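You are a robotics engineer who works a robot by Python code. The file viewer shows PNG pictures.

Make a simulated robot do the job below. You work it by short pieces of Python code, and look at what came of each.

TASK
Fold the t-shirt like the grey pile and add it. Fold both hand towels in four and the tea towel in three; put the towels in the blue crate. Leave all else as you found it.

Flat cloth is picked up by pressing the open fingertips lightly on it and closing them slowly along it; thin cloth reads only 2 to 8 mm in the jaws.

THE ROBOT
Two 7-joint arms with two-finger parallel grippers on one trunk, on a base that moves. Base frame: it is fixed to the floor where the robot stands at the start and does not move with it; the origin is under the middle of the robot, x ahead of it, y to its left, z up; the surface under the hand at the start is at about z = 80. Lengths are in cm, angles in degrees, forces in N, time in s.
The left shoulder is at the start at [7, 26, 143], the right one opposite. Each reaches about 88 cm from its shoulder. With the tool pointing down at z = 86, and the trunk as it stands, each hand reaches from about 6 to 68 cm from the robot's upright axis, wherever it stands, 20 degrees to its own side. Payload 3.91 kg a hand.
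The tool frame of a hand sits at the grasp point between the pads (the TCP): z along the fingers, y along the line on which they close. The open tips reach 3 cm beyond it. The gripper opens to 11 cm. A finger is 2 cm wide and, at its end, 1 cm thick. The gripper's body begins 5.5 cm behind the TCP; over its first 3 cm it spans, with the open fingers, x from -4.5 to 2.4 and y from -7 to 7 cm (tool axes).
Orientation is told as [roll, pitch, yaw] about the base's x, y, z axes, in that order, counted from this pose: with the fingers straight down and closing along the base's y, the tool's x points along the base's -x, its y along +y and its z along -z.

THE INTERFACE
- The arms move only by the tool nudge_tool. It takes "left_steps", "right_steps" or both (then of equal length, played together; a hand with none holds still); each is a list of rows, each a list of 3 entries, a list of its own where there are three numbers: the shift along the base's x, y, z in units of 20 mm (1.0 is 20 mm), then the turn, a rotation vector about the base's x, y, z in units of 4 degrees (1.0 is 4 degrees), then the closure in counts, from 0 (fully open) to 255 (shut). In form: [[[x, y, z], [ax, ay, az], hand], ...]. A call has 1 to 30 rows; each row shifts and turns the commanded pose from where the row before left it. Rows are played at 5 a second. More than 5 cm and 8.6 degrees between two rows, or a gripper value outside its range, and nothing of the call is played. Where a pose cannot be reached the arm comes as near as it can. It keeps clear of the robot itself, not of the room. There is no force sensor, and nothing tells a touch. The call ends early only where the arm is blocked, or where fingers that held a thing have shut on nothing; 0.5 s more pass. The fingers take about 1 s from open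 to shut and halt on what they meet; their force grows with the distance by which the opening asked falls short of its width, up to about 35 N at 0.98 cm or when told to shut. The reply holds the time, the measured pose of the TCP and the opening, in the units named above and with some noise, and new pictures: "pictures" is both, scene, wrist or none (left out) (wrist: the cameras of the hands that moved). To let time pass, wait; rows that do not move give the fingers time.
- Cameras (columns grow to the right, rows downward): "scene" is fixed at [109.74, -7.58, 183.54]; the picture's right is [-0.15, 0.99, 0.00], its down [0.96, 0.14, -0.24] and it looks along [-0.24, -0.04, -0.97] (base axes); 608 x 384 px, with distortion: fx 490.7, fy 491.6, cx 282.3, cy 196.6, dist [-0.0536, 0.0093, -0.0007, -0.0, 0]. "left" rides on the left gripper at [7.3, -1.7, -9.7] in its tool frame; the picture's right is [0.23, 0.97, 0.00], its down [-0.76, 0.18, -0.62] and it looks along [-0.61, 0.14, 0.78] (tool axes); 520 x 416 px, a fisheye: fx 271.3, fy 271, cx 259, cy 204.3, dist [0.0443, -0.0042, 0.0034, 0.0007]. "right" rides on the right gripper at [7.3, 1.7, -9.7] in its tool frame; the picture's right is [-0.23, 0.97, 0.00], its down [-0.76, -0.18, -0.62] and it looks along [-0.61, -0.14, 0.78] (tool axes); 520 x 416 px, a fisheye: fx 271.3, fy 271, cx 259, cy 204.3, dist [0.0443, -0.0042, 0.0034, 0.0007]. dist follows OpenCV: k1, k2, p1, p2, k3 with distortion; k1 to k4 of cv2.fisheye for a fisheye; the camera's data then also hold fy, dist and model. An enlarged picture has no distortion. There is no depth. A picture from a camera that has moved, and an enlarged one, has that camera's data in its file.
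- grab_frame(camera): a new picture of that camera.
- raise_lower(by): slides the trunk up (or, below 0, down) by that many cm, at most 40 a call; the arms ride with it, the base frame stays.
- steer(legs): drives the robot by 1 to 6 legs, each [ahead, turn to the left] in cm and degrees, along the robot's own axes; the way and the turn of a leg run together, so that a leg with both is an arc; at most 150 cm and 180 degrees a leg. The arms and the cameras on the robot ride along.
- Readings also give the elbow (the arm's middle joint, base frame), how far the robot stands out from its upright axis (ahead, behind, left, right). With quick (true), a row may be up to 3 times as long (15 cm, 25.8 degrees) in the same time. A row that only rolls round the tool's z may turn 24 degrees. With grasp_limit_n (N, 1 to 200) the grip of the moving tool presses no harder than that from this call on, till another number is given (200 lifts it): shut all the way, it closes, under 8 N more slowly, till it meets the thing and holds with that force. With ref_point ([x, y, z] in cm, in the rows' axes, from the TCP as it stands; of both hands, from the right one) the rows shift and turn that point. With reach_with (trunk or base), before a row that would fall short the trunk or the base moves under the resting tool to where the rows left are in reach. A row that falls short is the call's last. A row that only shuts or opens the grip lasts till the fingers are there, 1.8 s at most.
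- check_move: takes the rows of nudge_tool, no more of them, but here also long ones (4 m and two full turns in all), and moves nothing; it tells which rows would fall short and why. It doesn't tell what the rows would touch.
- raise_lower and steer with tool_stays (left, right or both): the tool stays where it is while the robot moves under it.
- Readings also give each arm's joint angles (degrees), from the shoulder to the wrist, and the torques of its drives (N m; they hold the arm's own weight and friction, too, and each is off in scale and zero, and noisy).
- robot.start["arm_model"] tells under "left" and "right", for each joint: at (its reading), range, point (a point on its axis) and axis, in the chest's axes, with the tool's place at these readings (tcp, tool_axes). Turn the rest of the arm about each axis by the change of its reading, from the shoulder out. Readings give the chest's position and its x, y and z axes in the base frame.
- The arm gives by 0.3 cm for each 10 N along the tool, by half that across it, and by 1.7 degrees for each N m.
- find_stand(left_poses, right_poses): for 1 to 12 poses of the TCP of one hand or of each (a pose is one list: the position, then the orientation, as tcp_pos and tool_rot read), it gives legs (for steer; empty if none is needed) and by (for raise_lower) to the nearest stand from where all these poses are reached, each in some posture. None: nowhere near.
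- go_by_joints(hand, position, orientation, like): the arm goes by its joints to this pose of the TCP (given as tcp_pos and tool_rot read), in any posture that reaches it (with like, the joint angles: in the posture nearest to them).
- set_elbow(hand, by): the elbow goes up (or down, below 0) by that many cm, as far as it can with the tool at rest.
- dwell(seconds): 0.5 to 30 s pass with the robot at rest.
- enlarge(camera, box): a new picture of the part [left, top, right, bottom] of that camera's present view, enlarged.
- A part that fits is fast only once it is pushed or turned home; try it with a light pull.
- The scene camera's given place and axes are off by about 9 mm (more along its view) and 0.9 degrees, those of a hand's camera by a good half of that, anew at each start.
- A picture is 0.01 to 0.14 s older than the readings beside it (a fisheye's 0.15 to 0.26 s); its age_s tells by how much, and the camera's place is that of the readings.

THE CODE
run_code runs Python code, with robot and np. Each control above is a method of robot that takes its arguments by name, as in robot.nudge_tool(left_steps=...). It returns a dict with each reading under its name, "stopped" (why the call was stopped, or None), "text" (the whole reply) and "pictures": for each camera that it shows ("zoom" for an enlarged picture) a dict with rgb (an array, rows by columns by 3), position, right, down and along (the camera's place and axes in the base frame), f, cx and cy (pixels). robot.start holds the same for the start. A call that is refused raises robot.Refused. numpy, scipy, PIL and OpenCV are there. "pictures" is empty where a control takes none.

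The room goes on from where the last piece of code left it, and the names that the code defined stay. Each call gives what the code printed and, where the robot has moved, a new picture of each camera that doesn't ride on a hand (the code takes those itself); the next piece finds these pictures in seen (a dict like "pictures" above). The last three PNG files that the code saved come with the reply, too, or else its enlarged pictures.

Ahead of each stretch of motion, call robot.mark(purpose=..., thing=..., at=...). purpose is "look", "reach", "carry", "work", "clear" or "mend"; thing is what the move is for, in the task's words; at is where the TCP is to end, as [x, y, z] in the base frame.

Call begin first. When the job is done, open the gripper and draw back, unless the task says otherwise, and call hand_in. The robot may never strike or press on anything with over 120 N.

Request:
begin()

```text
The code runs in /workdir/runs/start0.
time: 0.0
left_tcp_pos: [58.53, 28.89, 103.66]
left_tool_rot: [0.1, 0.0, -0.2]
left_grip_width: 10.99
left_joint angles: [83.8, 29.8, -106.3, 74.5, -69.9, -0.2, 135.3]
left_joint torques: [34.02, 0.96, 9.89, 0.36, 0.04, -0.18, -0.05]
left_elbow: [41.0, 42.2, 138.4]
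right_tcp_pos: [60.0, -25.1, 95.09]
right_tool_rot: [0.0, 0.0, 0.0]
right_grip_width: 10.99
right_joint angles: [30.6, -0.4, -2.0, 68.9, 4.0, -99.6, -1.9]
right_joint torques: [21.52, -0.08, 0.26, 8.0, 0.19, 0.04, 0.05]
right_elbow: [28.9, -25.6, 112.0]
trunk travel left (down, up): [-94.0, 0.0]
robot x, y, heading: [0.11, 0.14, 0.0]
stands out: [64.0, 28.0, 50.0, 32.0]
chest position: [0.03, 0.01, 142.99]
chest axes: [[1.0, 0.0, -0.0002], [0.0, 1.0, -0.0001], [0.0002, 0.0001, 1.0]]
at 0 s; pictures: scene
```

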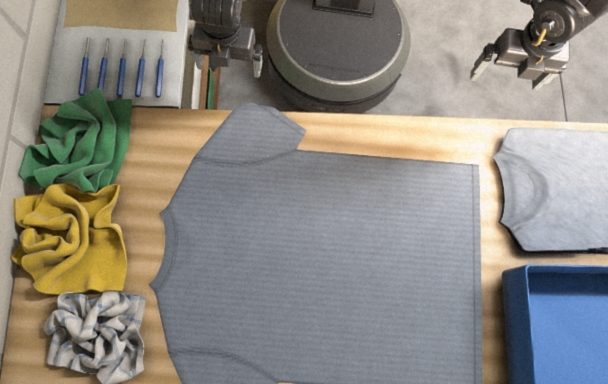

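```python
from PIL import Image
import cv2, json
print(robot.start.keys())
for k,v in robot.start.items():
    if k not in ('pictures',): print(k, v)
def save(p,name,scale=1):
    im=Image.fromarray(p['rgb'].astype(np.uint8))
    if scale!=1: im=im.resize((int(im.width*scale),int(im.height*scale)),Image.LANCZOS)
    im.save(name)
P={}
for c in ['scene','left','right']:
    r=robot.grab_frame(camera=c)
    P[c]=r['pictures'][c]
    print(c,{k:v for k,v in P[c].items() if k!='rgb'})
    save(P[c],c+'.png',2)
```

```text
dict_keys(['stopped', 'text', 'time', 'left_tcp_pos', 'left_tool_rot', 'left_grip_width', 'left_joint angles', 'left_joint torques', 'left_elbow', 'right_tcp_pos', 'right_tool_rot', 'right_grip_width', 'right_joint angles', 'right_joint torques', 'right_elbow', 'trunk travel left (down, up)', 'robot x, y, heading', 'stands out', 'chest position', 'chest axes', 'pictures', 'arm_model'])
stopped None
text time: 0.0
left_tcp_pos: [58.53, 28.89, 103.66]
left_tool_rot: [0.1, 0.0, -0.2]
left_grip_width: 10.99
left_joint angles: [83.8, 29.8, -106.3, 74.5, -69.9, -0.2, 135.3]
left_joint torques: [34.02, 0.96, 9.89, 0.36, 0.04, -0.18, -0.05]
left_elbow: [41.0, 42.2, 138.4]
right_tcp_pos: [60.0, -25.1, 95.09]
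right_tool_rot: [0.0, 0.0, 0.0]
right_grip_width: 10.99
right_joint angles: [30.6, -0.4, -2.0, 68.9, 4.0, -99.6, -1.9]
right_joint torques: [21.52, -0.08, 0.26, 8.0, 0.19, 0.04, 0.05]
right_elbow: [28.9, -25.6, 112.0]
trunk travel left (down, up): [-94.0, 0.0]
robot x, y, heading: [0.11, 0.14, 0.0]
stands out: [64.0, 28.0, 50.0, 32.0]
chest position: [0.03, 0.01, 142.99]
chest axes: [[1.0, 0.0, -0.0002], [0.0, 1.0, -0.0001], [0.0002, 0.0001, 1.0]]
time 0.0
left_tcp_pos [58.53, 28.89, 103.66]
left_tool_rot [0.1, 0.0, -0.2]
left_grip_width 10.99
left_joint angles [83.8, 29.8, -106.3, 74.5, -69.9, -0.2, 135.3]
left_joint torques [34.02, 0.96, 9.89, 0.36, 0.04, -0.18, -0.05]
left_elbow [41.0, 42.2, 138.4]
right_tcp_pos [60.0, -25.1, 95.09]
right_tool_rot [0.0, 0.0, 0.0]
right_grip_width 10.99
right_joint angles [30.6, -0.4, -2.0, 68.9, 4.0, -99.6, -1.9]
right_joint torques [21.52, -0.08, 0.26, 8.0, 0.19, 0.04, 0.05]
right_elbow [28.9, -25.6, 112.0]
trunk travel left (down, up) [-94.0, 0.0]
robot x, y, heading [0.11, 0.14, 0.0]
stands out [64.0, 28.0, 50.0, 32.0]
chest position [0.03, 0.01, 142.99]
chest axes [[1.0, 0.0, -0.0002], [0.0, 1.0, -0.0001], [0.0002, 0.0001, 1.0]]
arm_model {'left': {'at': [83.8, 29.77, -106.34, 74.47, -69.91, -0.19, 135.26], 'range': [[-66.0, 170.0], [-23.0, 147.0], [-147.0, 147.0], [2.0, 144.0], [-84.0, 84.0], [-115.0, 115.0], [-172.0, 172.0]], 'point': [[6.97, 18.77, 0.01], [6.97, 26.0, 0.01], [16.77, 31.64, -1.05], [41.0, 42.21, -4.56], [58.48, 28.85, -12.55], [58.47, 28.84, -20.3], [58.48, 28.85, -25.8]], 'axis': [[0.0, -1.0, -0.0001], [0.1078, -0.0001, 0.9942], [-0.8629, -0.4966, 0.0935], [-0.2423, 0.2443, -0.9389], [-0.7127, -0.7014, 0.0015], [-0.7014, 0.7127, 0.0007], [-0.0009, -0.0018, 1.0]], 'slides': [False, False, False, False, False, False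, False], 'tcp': [58.49, 28.88, -39.3], 'tool_axes': [[-1.0, 0.0035, -0.0009], [0.0035, 1.0, 0.0018], [0.0009, 0.0018, -1.0]]}, 'right': {'at': [30.64, -0.4, -2.03, 68.93, 3.97, -99.58, -1.95], 'range': [[-66.0, 170.0], [-23.0, 147.0], [-147.0, 147.0], [2.0, 144.0], [-84.0, 84.0], [-115.0, 115.0], [-172.0, 172.0]], 'point': [[6.97, -18.79, 0.01], [6.97, -26.03, 0.01], [12.76, -25.95, -9.76], [28.93, -25.65, -30.97], [52.31, -24.85, -30.16], [59.95, -25.11, -28.87], [59.95, -25.11, -34.37]], 'axis': [[0.0, -1.0, -0.0001], [-0.8603, 0.0, -0.5098], [0.5098, 0.007, -0.8603], [0.0341, -0.9993, 0.0121], [0.1666, -0.0062, -0.986], [-0.0343, -0.9994, 0.0005], [0.0003, -0.0005, -1.0]], 'slides': [False, False, False, False, False, False, False], 'tcp': [59.96, -25.12, -47.87], 'tool_axes': [[-1.0, 0.0003, -0.0003], [0.0003, 1.0, -0.0005], [0.0003, -0.0005, -1.0]]}}
scene {'position': array([109.74,  -7.58, 183.54]), 'right': array([-0.1453,  0.9894,  0.    ]), 'down': array([ 0.9599,  0.141 , -0.2425]), 'along': array([-0.2399, -0.0352, -0.9702]), 'f': 490.7, 'cx': 282.3, 'cy': 196.6, 'fy': 491.6, 'dist': array([-0.0536,  0.0093, -0.0007, -0.    ,  0.    ]), 'model': 'radial', 'age_s': 0.131}
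left {'position': array([ 51.25,  27.17, 113.34]), 'right': array([-2.249e-01,  9.743e-01,  6.000e-04]), 'down': array([0.7605, 0.1752, 0.6253]), 'along': array([ 0.6092,  0.1411, -0.7804]), 'f': 271.3, 'cx': 259.0, 'cy': 204.3, 'fy': 271.0, 'dist': array([ 0.0443, -0.0042,  0.0034,  0.0007]), 'model': 'fisheye', 'age_s': 0.197}
right {'position': array([ 52.71, -23.39, 104.79]), 'right': array([ 2.263e-01,  9.741e-01, -8.000e-04]), 'down': array([ 0.7607, -0.1762,  0.6247]), 'along': array([ 0.6084, -0.1419, -0.7808]), 'f': 271.3, 'cx': 259.0, 'cy': 204.3, 'fy': 271.0, 'dist': array([ 0.0443, -0.0042,  0.0034,  0.0007]), 'model': 'fisheye', 'age_s': 0.172}
at 0 s; pictures: scene.png, left.png, right.png
```

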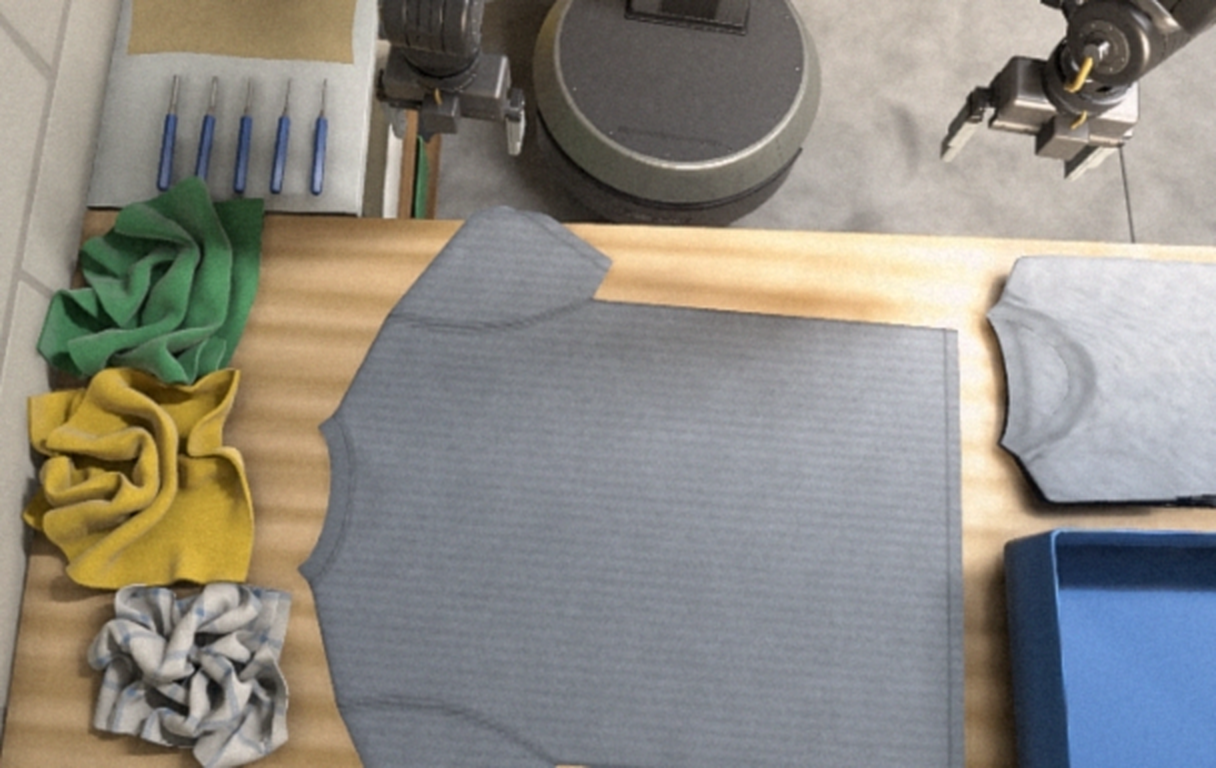

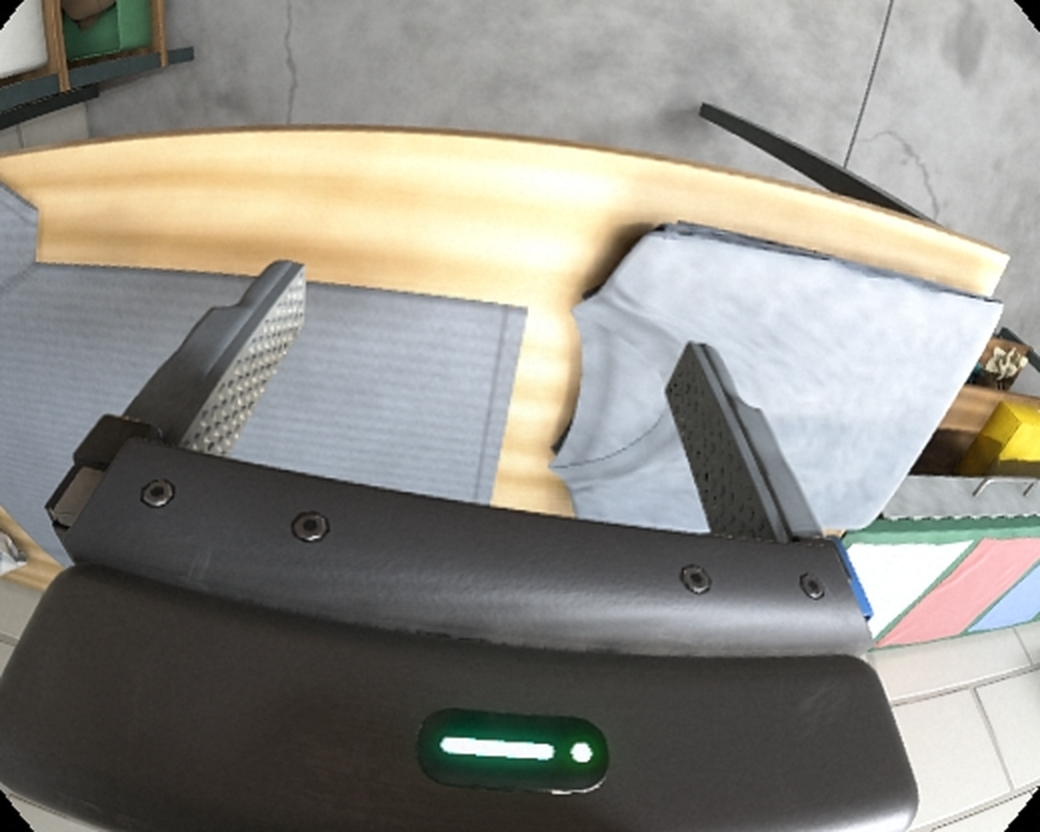

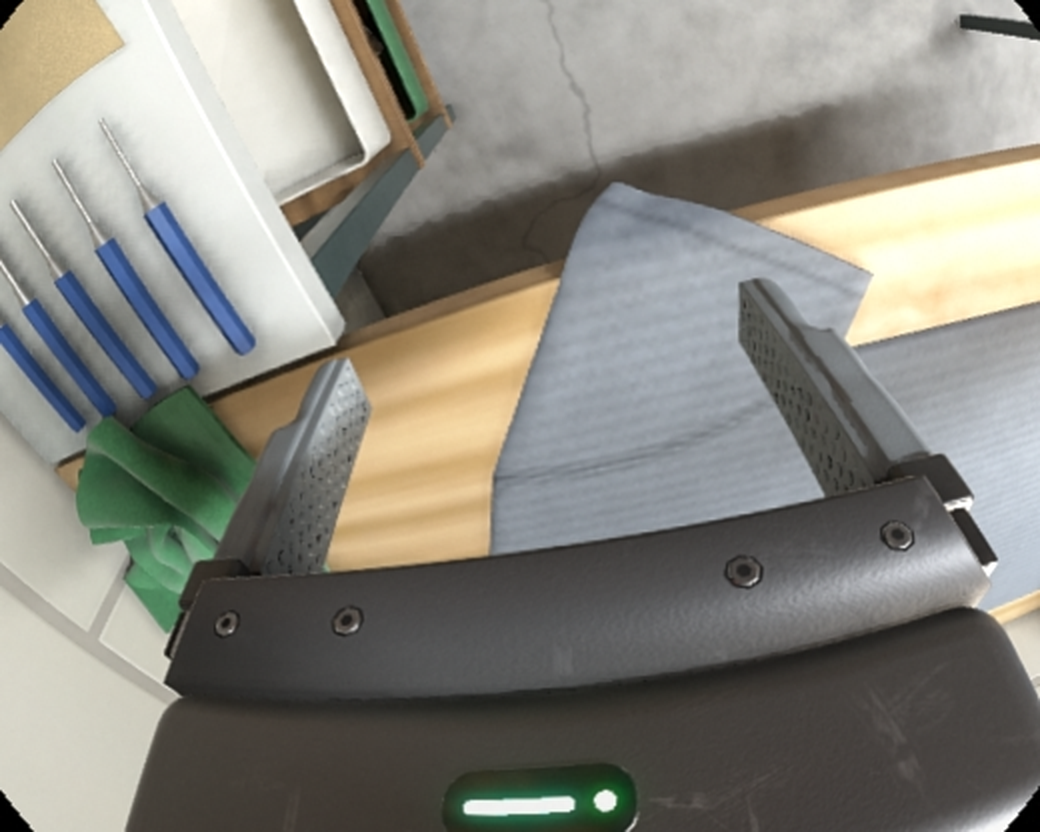

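```python
from PIL import ImageDraw
def project(p, X):
    X=np.asarray(X,float); sh=X.shape[:-1]; X=X.reshape(-1,3)
    R=np.array([p['right'],p['down'],p['along']],float)
    c=(X-np.array(p['position']))@R.T
    fx=p['f']; fy=p.get('fy',fx); d=p.get('dist',None); m=p.get('model',None)
    if m=='fisheye':
        r=np.hypot(c[:,0],c[:,1]); th=np.arctan2(r,c[:,2])
        td=th*(1+d[0]*th**2+d[1]*th**4+d[2]*th**6+d[3]*th**8)
        s=td/np.maximum(r,1e-9); x=c[:,0]*s; y=c[:,1]*s
        bad=th>1.35
    else:
        x=c[:,0]/c[:,2]; y=c[:,1]/c[:,2]; bad=c[:,2]<=0
        if m=='radial':
            r2=x*x+y*y; k=1+d[0]*r2+d[1]*r2*r2+d[4]*r2**3
            x,y=x*k+2*d[2]*x*y+d[3]*(r2+2*x*x), y*k+d[2]*(r2+2*y*y)+2*d[3]*x*y
    uv=np.stack([fx*x+p['cx'],fy*y+p['cy']],-1); uv[bad]=-1e4
    return uv.reshape(sh+(2,))
def ray(p,u,v):
    fx=p['f']; fy=p.get('fy',fx); d=p.get('dist',None); m=p.get('model',None)
    x=(u-p['cx'])/fx; y=(v-p['cy'])/fy
    if m=='fisheye':
        td=np.hypot(x,y); th=td
        for _ in range(20): th=td/(1+d[0]*th**2+d[1]*th**4+d[2]*th**6+d[3]*th**8)
        c=np.array([np.sin(th)*x/max(td,1e-9),np.sin(th)*y/max(td,1e-9),np.cos(th)])
    else:
        if m=='radial':
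            K=np.eye(3); q=cv2.undistortPoints(np.array([[[x,y]]],float),K,np.array(d,float))[0,0]; x,y=q
        c=np.array([x,y,1.]); c/=np.linalg.norm(c)
    R=np.array([p['right'],p['down'],p['along']],float)
    return R.T@c
def hit(p,u,v,z=80.):
    d=ray(p,u,v); o=np.array(p['position'],float); return o+d*(z-o[2])/d[2]
def tri(obs):
    A=np.zeros((3,3)); b=np.zeros(3)
    for p,u,v in obs:
        d=ray(p,u,v); M=np.eye(3)-np.outer(d,d); A+=M; b+=M@np.array(p['position'])
    X=np.linalg.solve(A,b)
    res=[np.linalg.norm(np.cross(X-np.array(p['position']),ray(p,u,v))) for p,u,v in obs]
    return X,res
def ortho(p,name=None,xr=(40,130),yr=(-80,75),z=80.,s=8,grid=10,marks=()):
    # picture: right=+y, down=+x
    xs=xr[0]+(np.arange(int((xr[1]-xr[0])*s))+.5)/s; ys=yr[0]+(np.arange(int((yr[1]-yr[0])*s))+.5)/s
    Y,X=np.meshgrid(ys,xs); W=np.stack([X,Y,np.full_like(X,z)],-1)
    uv=project(p,W).astype(np.float32)
    im=cv2.remap(p['rgb'].astype(np.uint8),uv[...,0],uv[...,1],cv2.INTER_CUBIC)
    I=Image.fromarray(im)
    if grid:
        D=ImageDraw.Draw(I,'RGBA')
        for x in np.arange(np.ceil(xr[0]/grid)*grid,xr[1],grid):
            D.line([(0,(x-xr[0])*s),(I.width,(x-xr[0])*s)],fill=(255,0,0,70)); D.text((2,(x-xr[0])*s),'%g'%x,fill=(255,0,0,255))
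        for y in np.arange(np.ceil(yr[0]/grid)*grid,yr[1],grid):
            D.line([((y-yr[0])*s,0),((y-yr[0])*s,I.height)],fill=(255,0,0,70)); D.text(((y-yr[0])*s+2,2),'%g'%y,fill=(255,0,0,255))
        for m in marks:
            u,v=(m[1]-yr[0])*s,(m[0]-xr[0])*s; D.ellipse([u-4,v-4,u+4,v+4],outline=(255,0,255,255),width=2)
    if name: I.save(name)
    return im
ortho(P['scene'],'o_scene.png')
ortho(P['left'],'o_left.png',xr=(35,100),yr=(-20,90),s=9)
ortho(P['right'],'o_right.png',xr=(30,100),yr=(-80,20),s=9)
```

```text
at 0 s; pictures: o_scene.png, o_left.png, o_right.png
```

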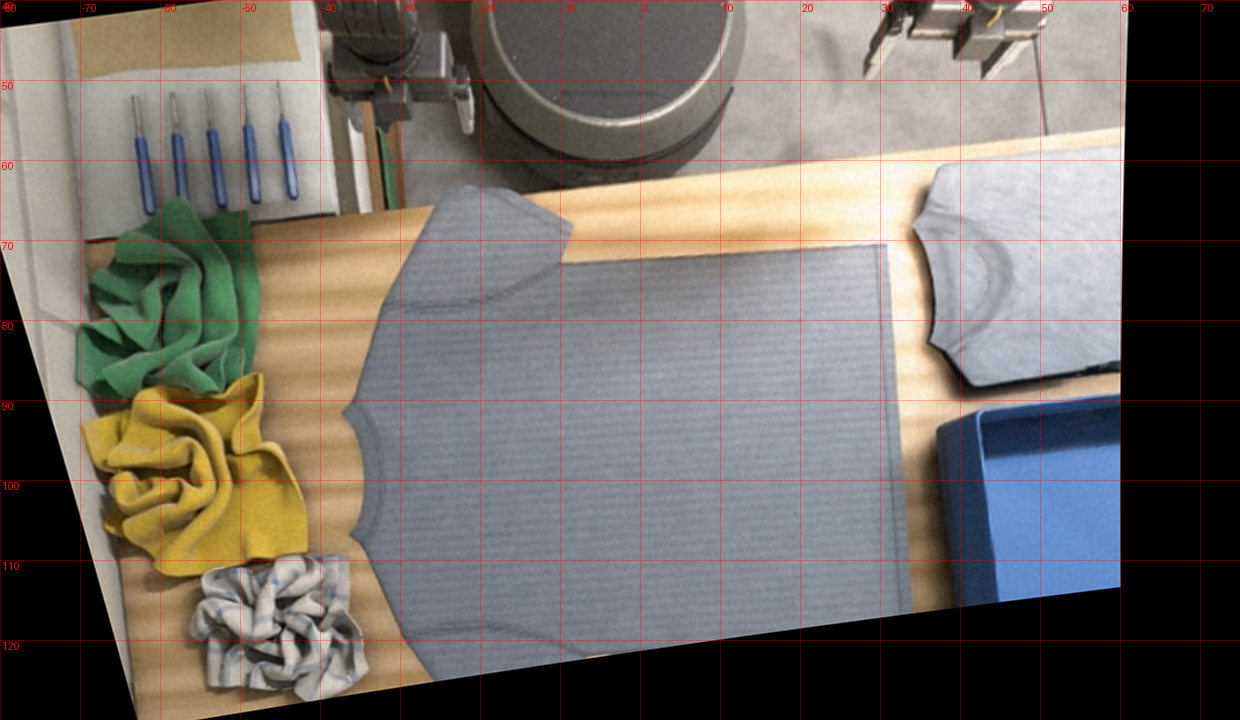

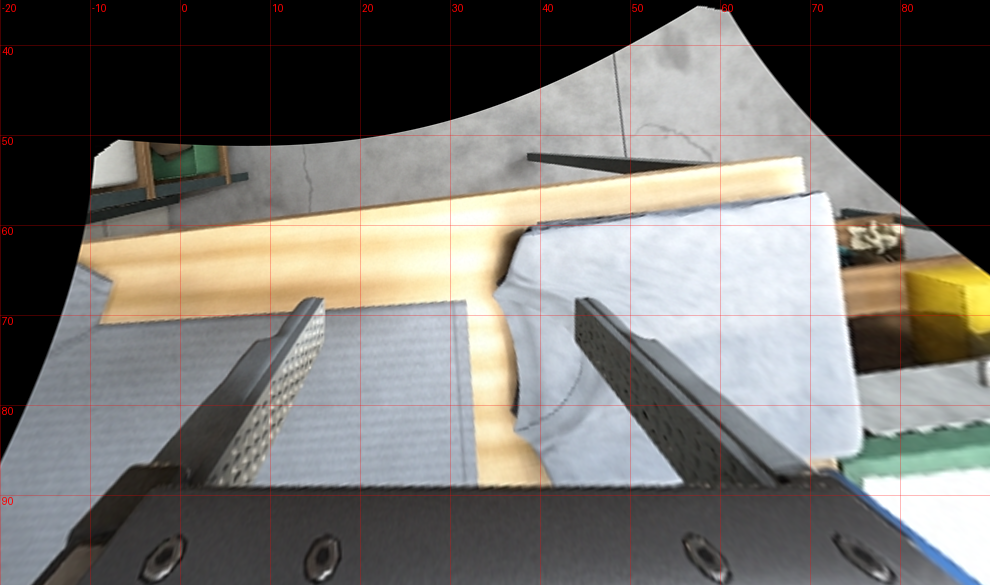

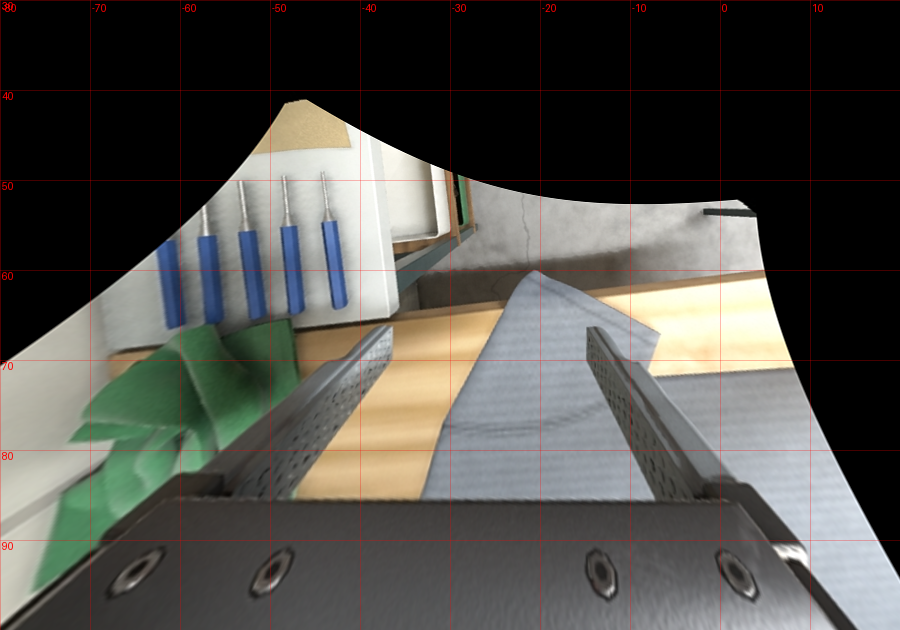

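```python
Z={}
def zoom(cam,box,name=None):
    r=robot.enlarge(camera=cam,box=box); p=r['pictures']['zoom']
    if name: save(p,name)
    return p
Z['pile']=zoom('scene',[470,110,608,270],'z1.png')
Z['tow']=zoom('scene',[0,80,170,384],'z2.png')
Z['pileL']=zoom('left',[250,90,520,300],'z3.png')
for k,p in Z.items(): print(k,p['rgb'].shape,{a:b for a,b in p.items() if a!='rgb'})
```

```text
pile (384, 608, 3) {'position': array([109.74,  -7.58, 183.54]), 'right': array([-0.1453,  0.9894,  0.    ]), 'down': array([ 0.9599,  0.141 , -0.2425]), 'along': array([-0.2399, -0.0352, -0.9702]), 'f': 1151.4, 'cx': -181.3, 'cy': 207.3, 'age_s': 0.131}
tow (384, 608, 3) {'position': array([109.74,  -7.58, 183.54]), 'right': array([-0.1453,  0.9894,  0.    ]), 'down': array([ 0.9599,  0.141 , -0.2425]), 'along': array([-0.2399, -0.0352, -0.9702]), 'f': 606.6, 'cx': 415.7, 'cy': 146.5, 'age_s': 0.131}
pileL (520, 520, 3) {'position': array([ 51.25,  27.17, 113.34]), 'right': array([-2.249e-01,  9.743e-01,  6.000e-04]), 'down': array([0.7605, 0.1752, 0.6253]), 'along': array([ 0.6092,  0.1411, -0.7804]), 'f': 351.6, 'cx': 12.1, 'cy': 280.2, 'age_s': 0.197}
at 0 s; pictures: z1.png, z2.png, z3.png
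```

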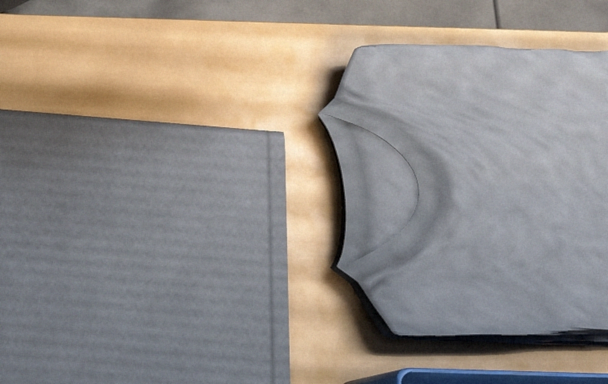

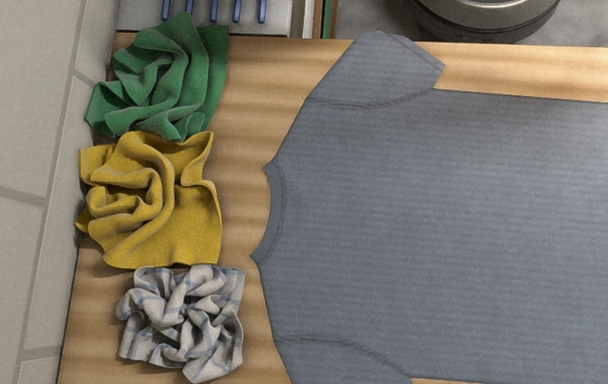

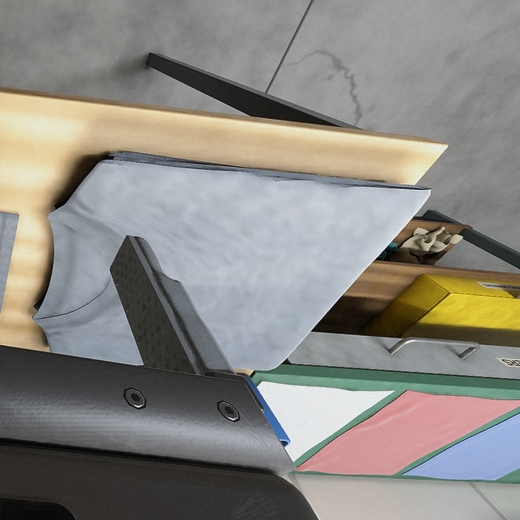

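```python
import time
Z['g']=zoom('scene',[0,85,150,195],'z1.png')
Z['y']=zoom('scene',[0,180,150,300],'z2.png')
Z['t']=zoom('scene',[30,285,170,384],'z3.png')
for k,n in (('g','z1.png'),('y','z2.png'),('t','z3.png')): save(Z[k],n,1.8)
```

```text
at 0 s; pictures: z1.png, z2.png, z3.png
```

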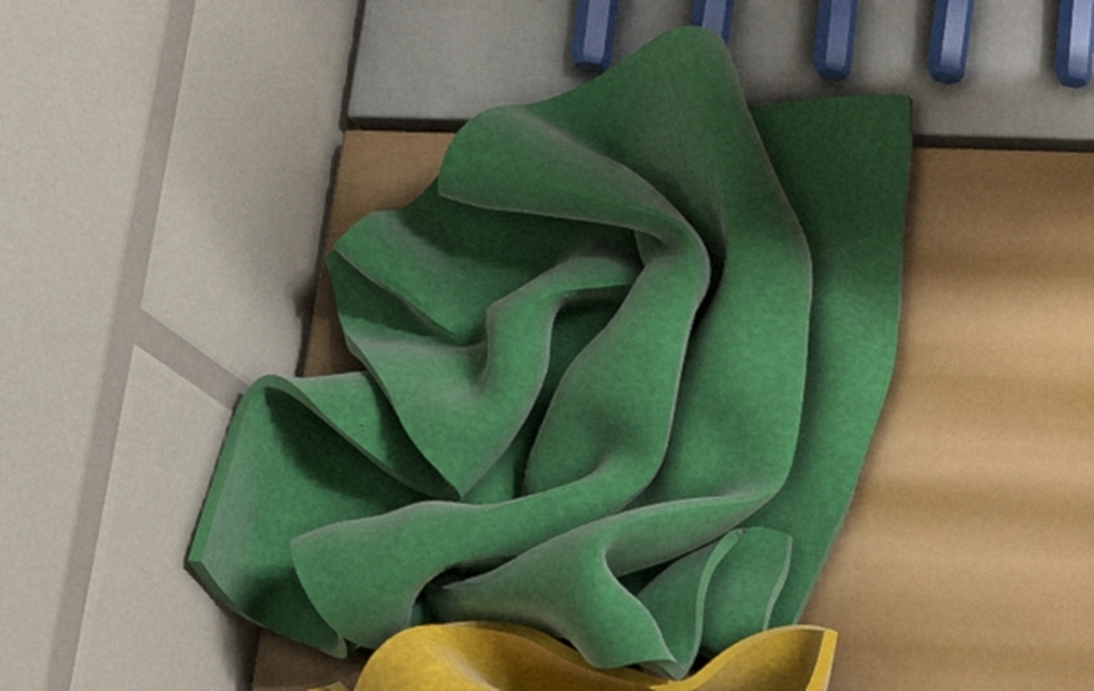

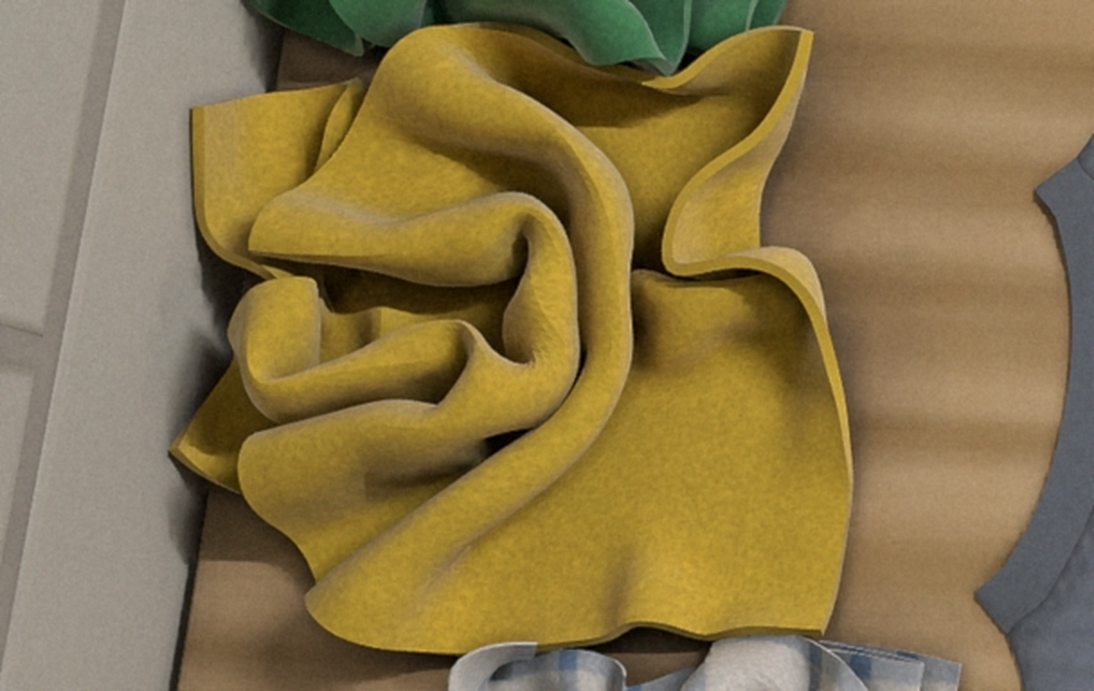

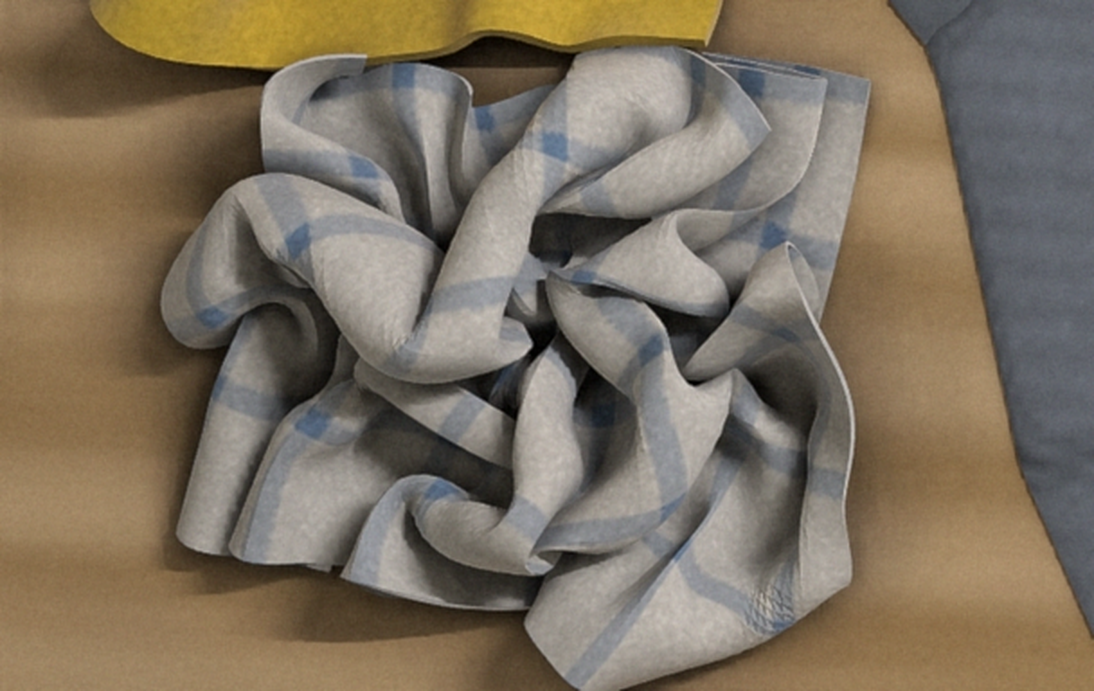

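```python
Z['c']=zoom('scene',[130,195,250,310]); save(Z['c'],'z1.png',1.6)
Z['b']=zoom('scene',[170,0,430,150]); save(Z['b'],'z2.png',1.8)
Z['s']=zoom('right',[230,70,460,270]); save(Z['s'],'z3.png',1.6)
```

```text
at 0 s; pictures: z1.png, z2.png, z3.png
```

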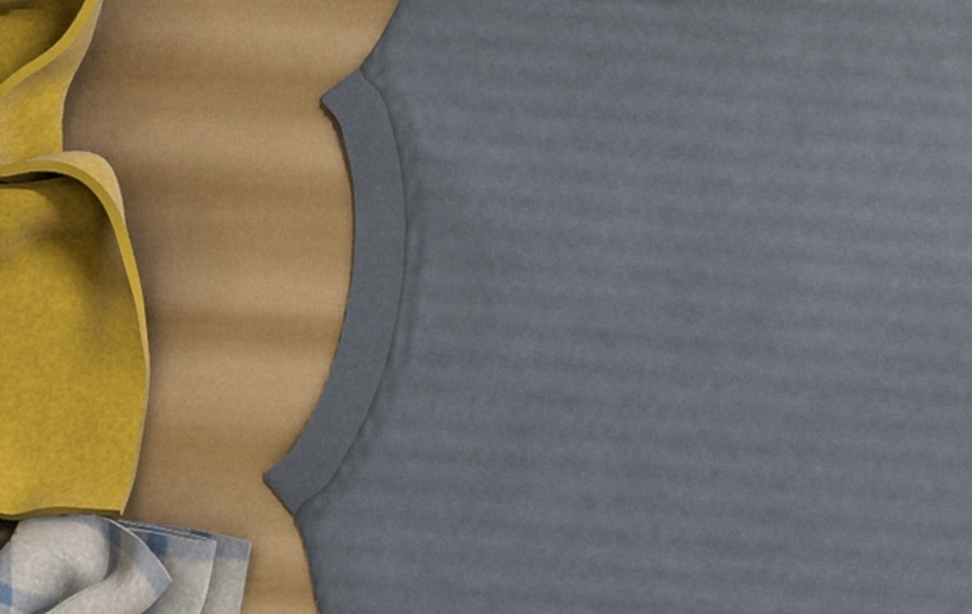

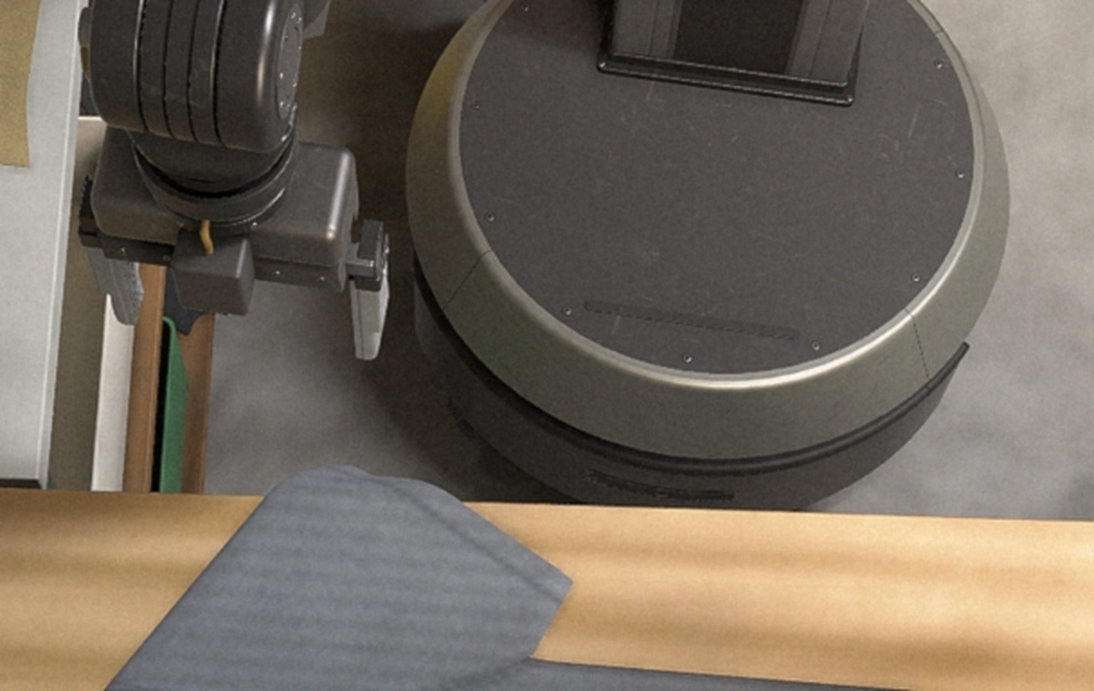

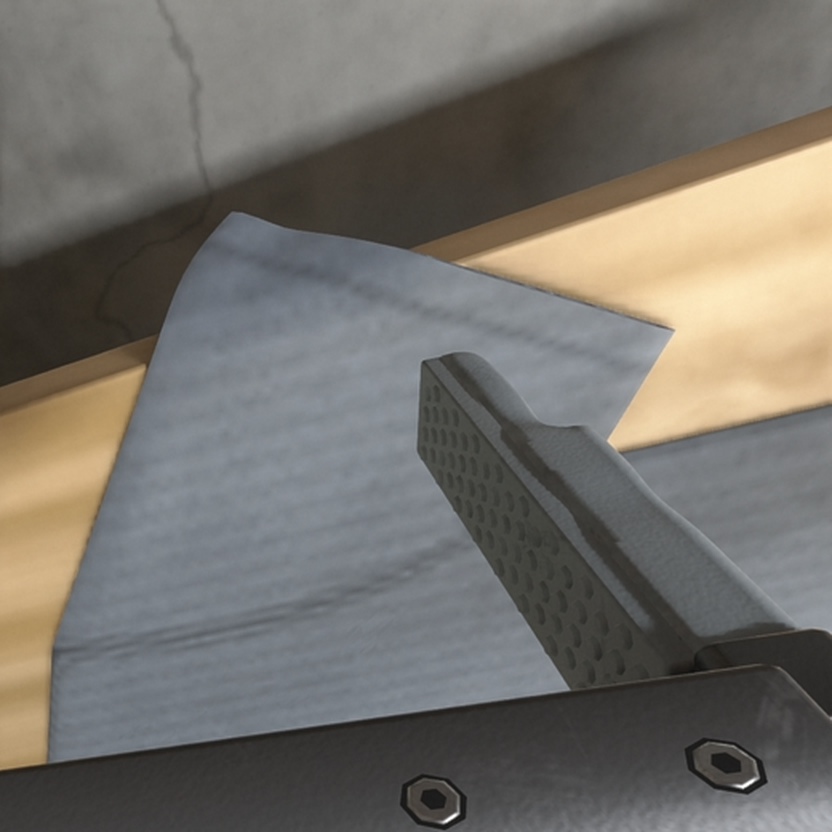

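```python
from scipy.spatial.transform import Rotation as Rot
R0=np.array([[-1,0,0],[0,1,0],[0,0,-1.]])
def Rof(rpy): return Rot.from_euler('xyz',rpy,degrees=True).as_matrix()@R0
def rpyof(R): return Rot.from_matrix(R@R0.T).as_euler('xyz',degrees=True)
S=robot.start
def tips(st,h):
    R=Rof(st[h+'_tool_rot']); p=np.array(st[h+'_tcp_pos']); w=st[h+'_grip_width']
    out=[]
    for sy in(-1,1):
        for dy in (0,1):
            for sx in(-1,1):
                out.append(p+R@np.array([sx*1.0,sy*(w/2+dy),3.]))
    return np.array(out)
def draw(p,X,name,scale=1.6,col=(255,0,0)):
    im=Image.fromarray(p['rgb'].astype(np.uint8)); im=im.resize((int(im.width*scale),int(im.height*scale)),Image.LANCZOS)
    D=ImageDraw.Draw(im); uv=project(p,X)
    for u,v in uv:
        u=(u+.5)*scale; v=(v+.5)*scale
        D.ellipse([u-2,v-2,u+2,v+2],fill=col)
    im.save(name); return uv
Z['fl']=zoom('scene',[460,40,570,105]); print(draw(Z['fl'],tips(S,'left'),'z1.png',2))
Z['fr']=zoom('scene',[175,25,285,90]); print(draw(Z['fr'],tips(S,'right'),'z2.png',2))
print(draw(P['right'],tips(S,'right'),'z3.png',2))
```

```text
[[129.68786292 183.56139043]
 [132.46448614 132.91488289]
 [101.19411593 179.75709193]
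 [104.11829072 129.15123096]
 [444.391495   225.57855856]
 [445.5303371  174.48204479]
 [473.1694185  229.42079845]
 [474.15775092 178.28303535]]
[[176.2599595  217.30911268]
 [185.9062034  170.05689118]
 [150.13942757 213.82314422]
 [159.90551387 166.60370982]
 [464.52605433 255.78024789]
 [472.84405455 208.16543597]
 [490.86572616 259.29546212]
 [499.06184325 211.64745052]]
[[174.35586214 198.40268544]
 [160.74818528 171.27342436]
 [160.22425317 201.36299908]
 [146.07545901 175.00904251]
 [358.98171634 163.18419333]
 [357.85048171 130.71873186]
 [375.69926493 160.3122783 ]
 [375.75411436 127.91053005]]
at 0 s; pictures: z1.png, z2.png, z3.png
```

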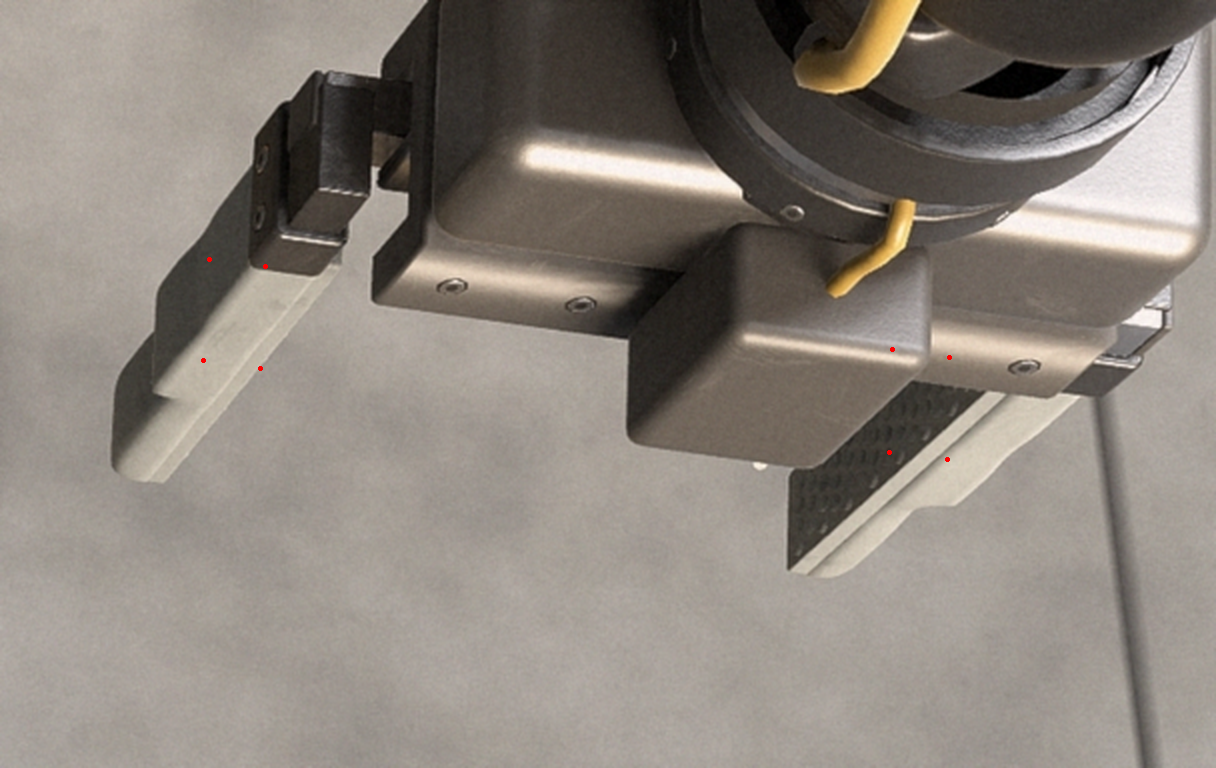

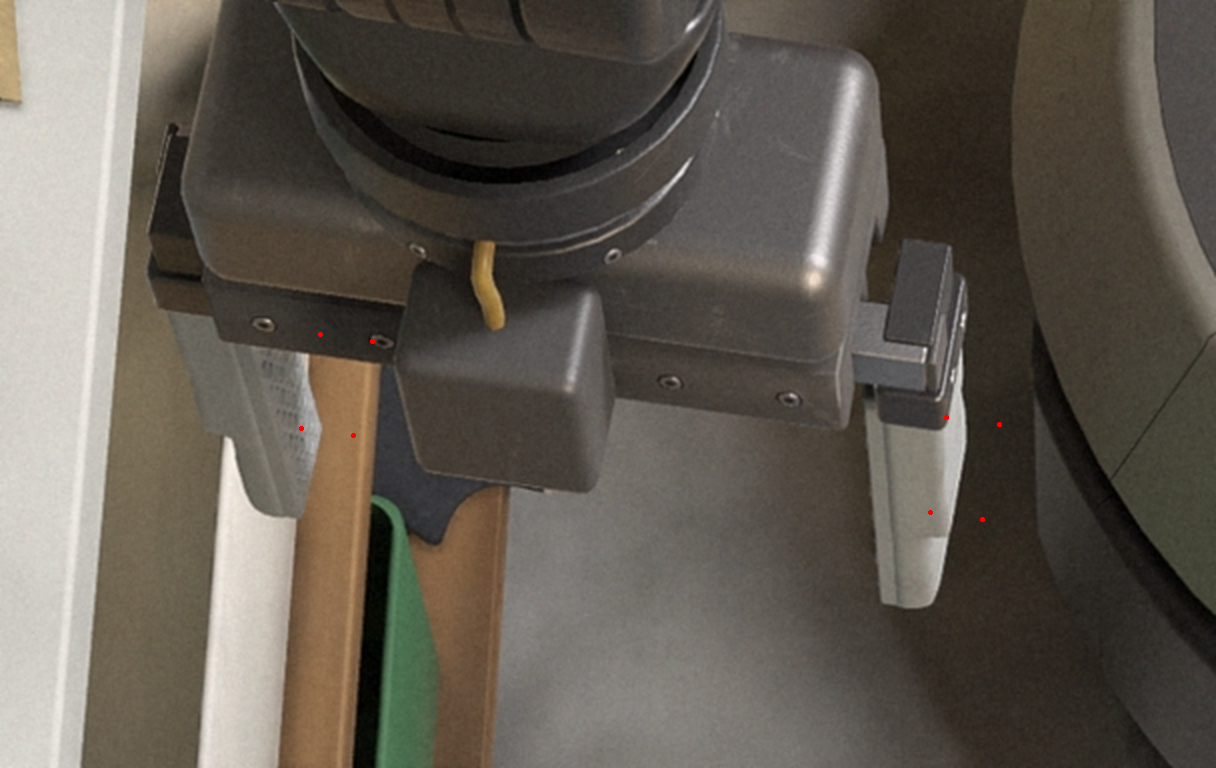

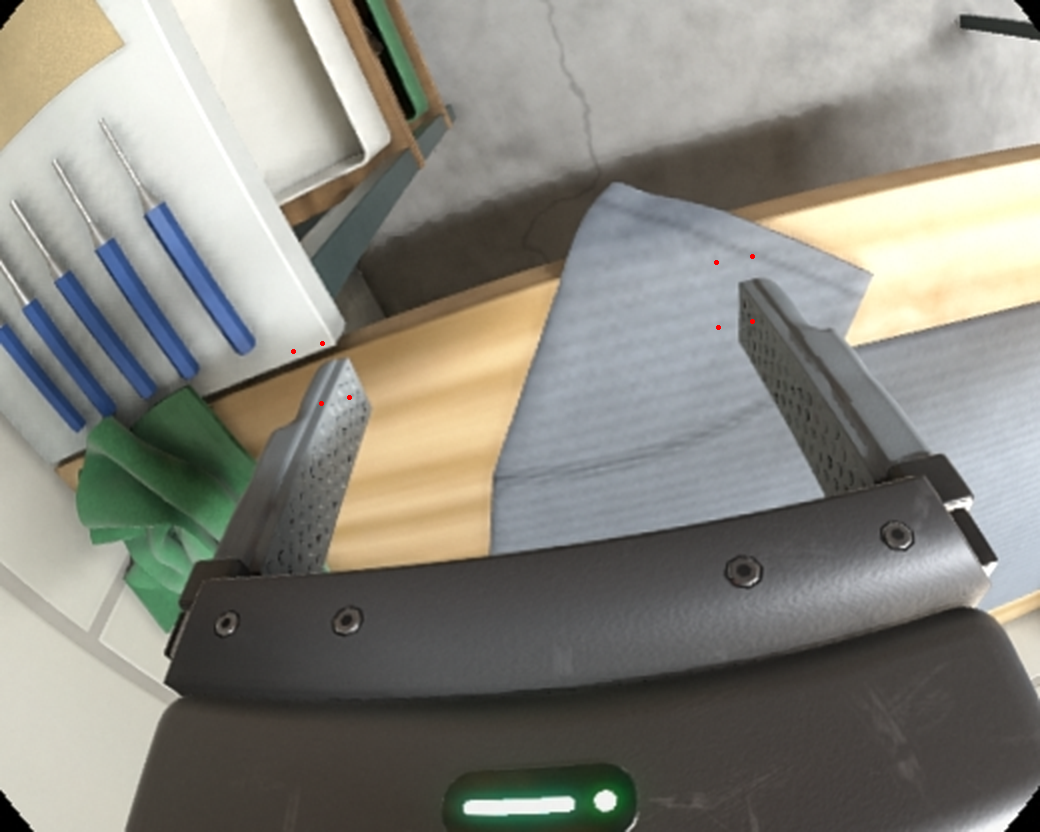

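```python
Z['sA']=zoom('scene',[200,90,330,172]); save(Z['sA'],'z1.png',1.5)
Z['sB']=zoom('scene',[440,120,570,270]); save(Z['sB'],'z2.png',2)
Z['sC']=zoom('scene',[40,25,200,125]); save(Z['sC'],'z3.png',1.5)
```

```text
at 0 s; pictures: z1.png, z2.png, z3.png
```

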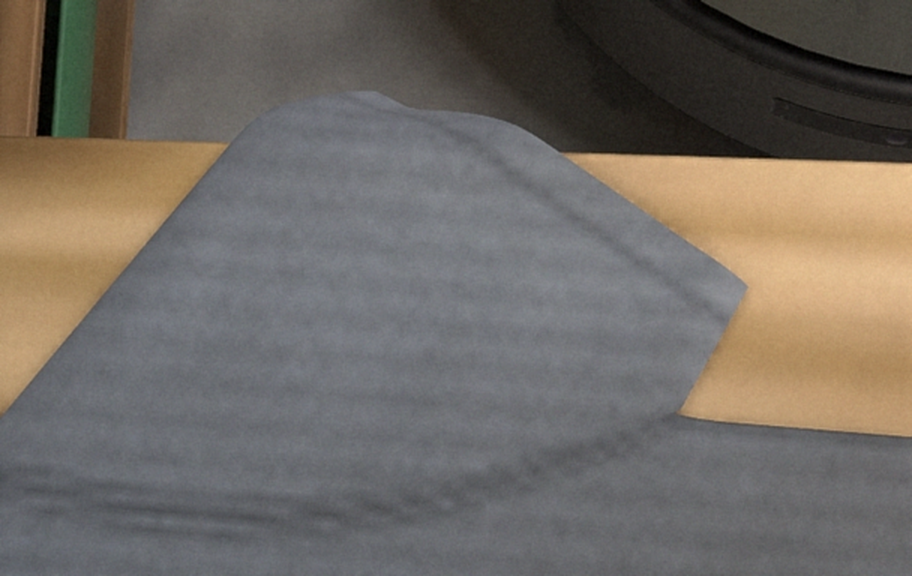

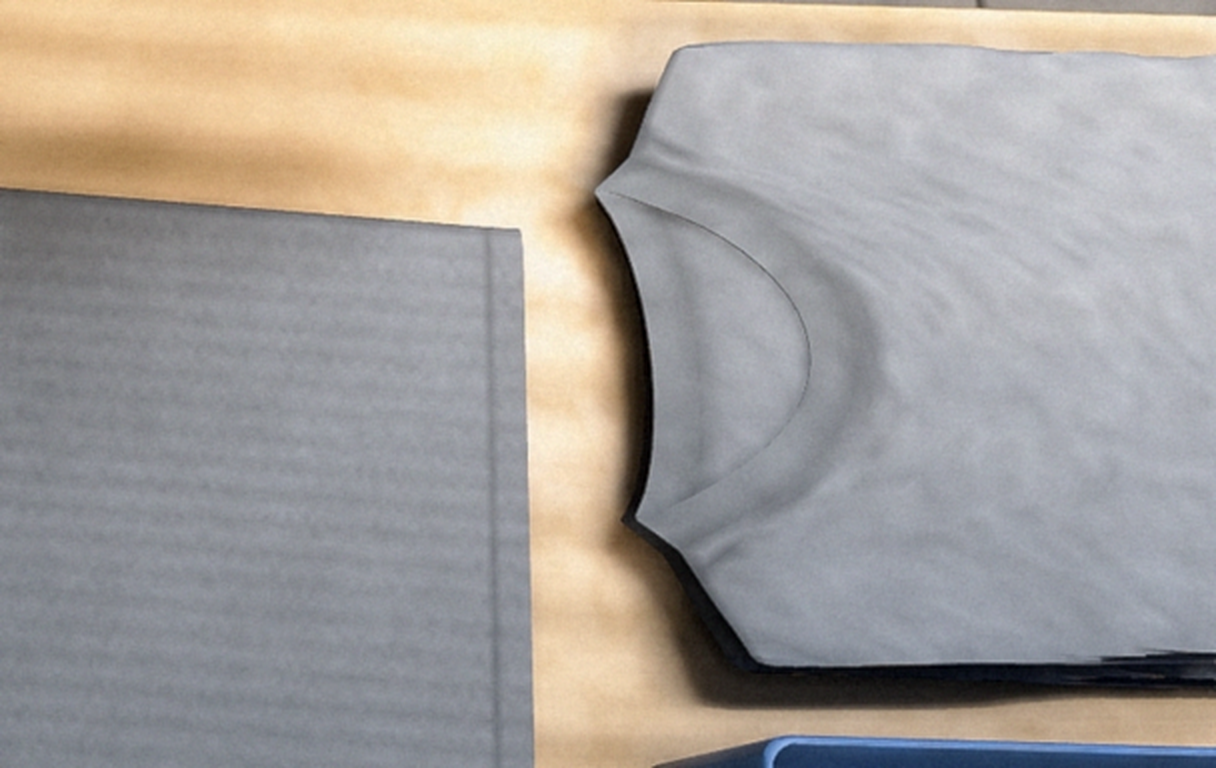

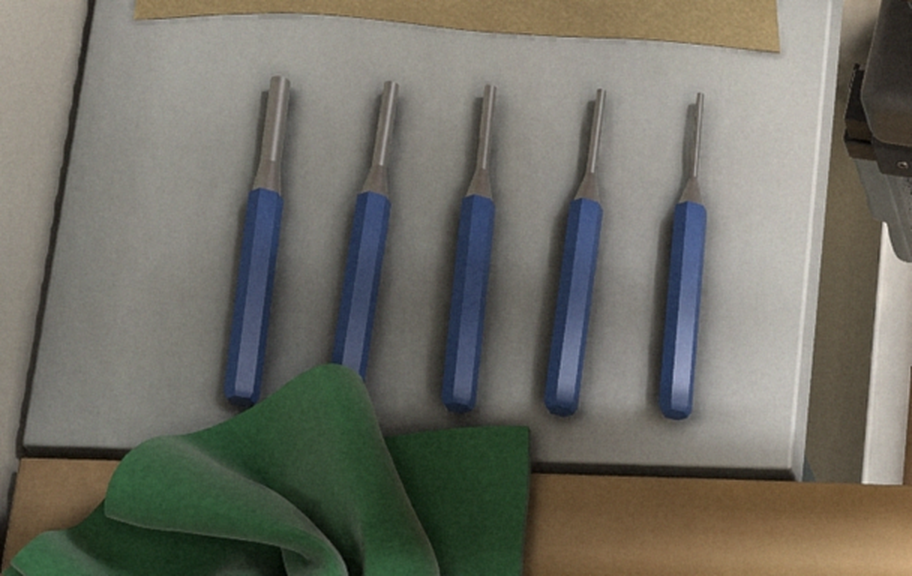

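```python
save(P['left'],'z1.png',2.4)
Z['lB']=zoom('left',[230,100,370,250]); save(Z['lB'],'z2.png',1.6)
Z['rC']=zoom('right',[20,50,200,230]); save(Z['rC'],'z3.png',1.6)
```

```text
at 0 s; pictures: z1.png, z2.png, z3.png
```

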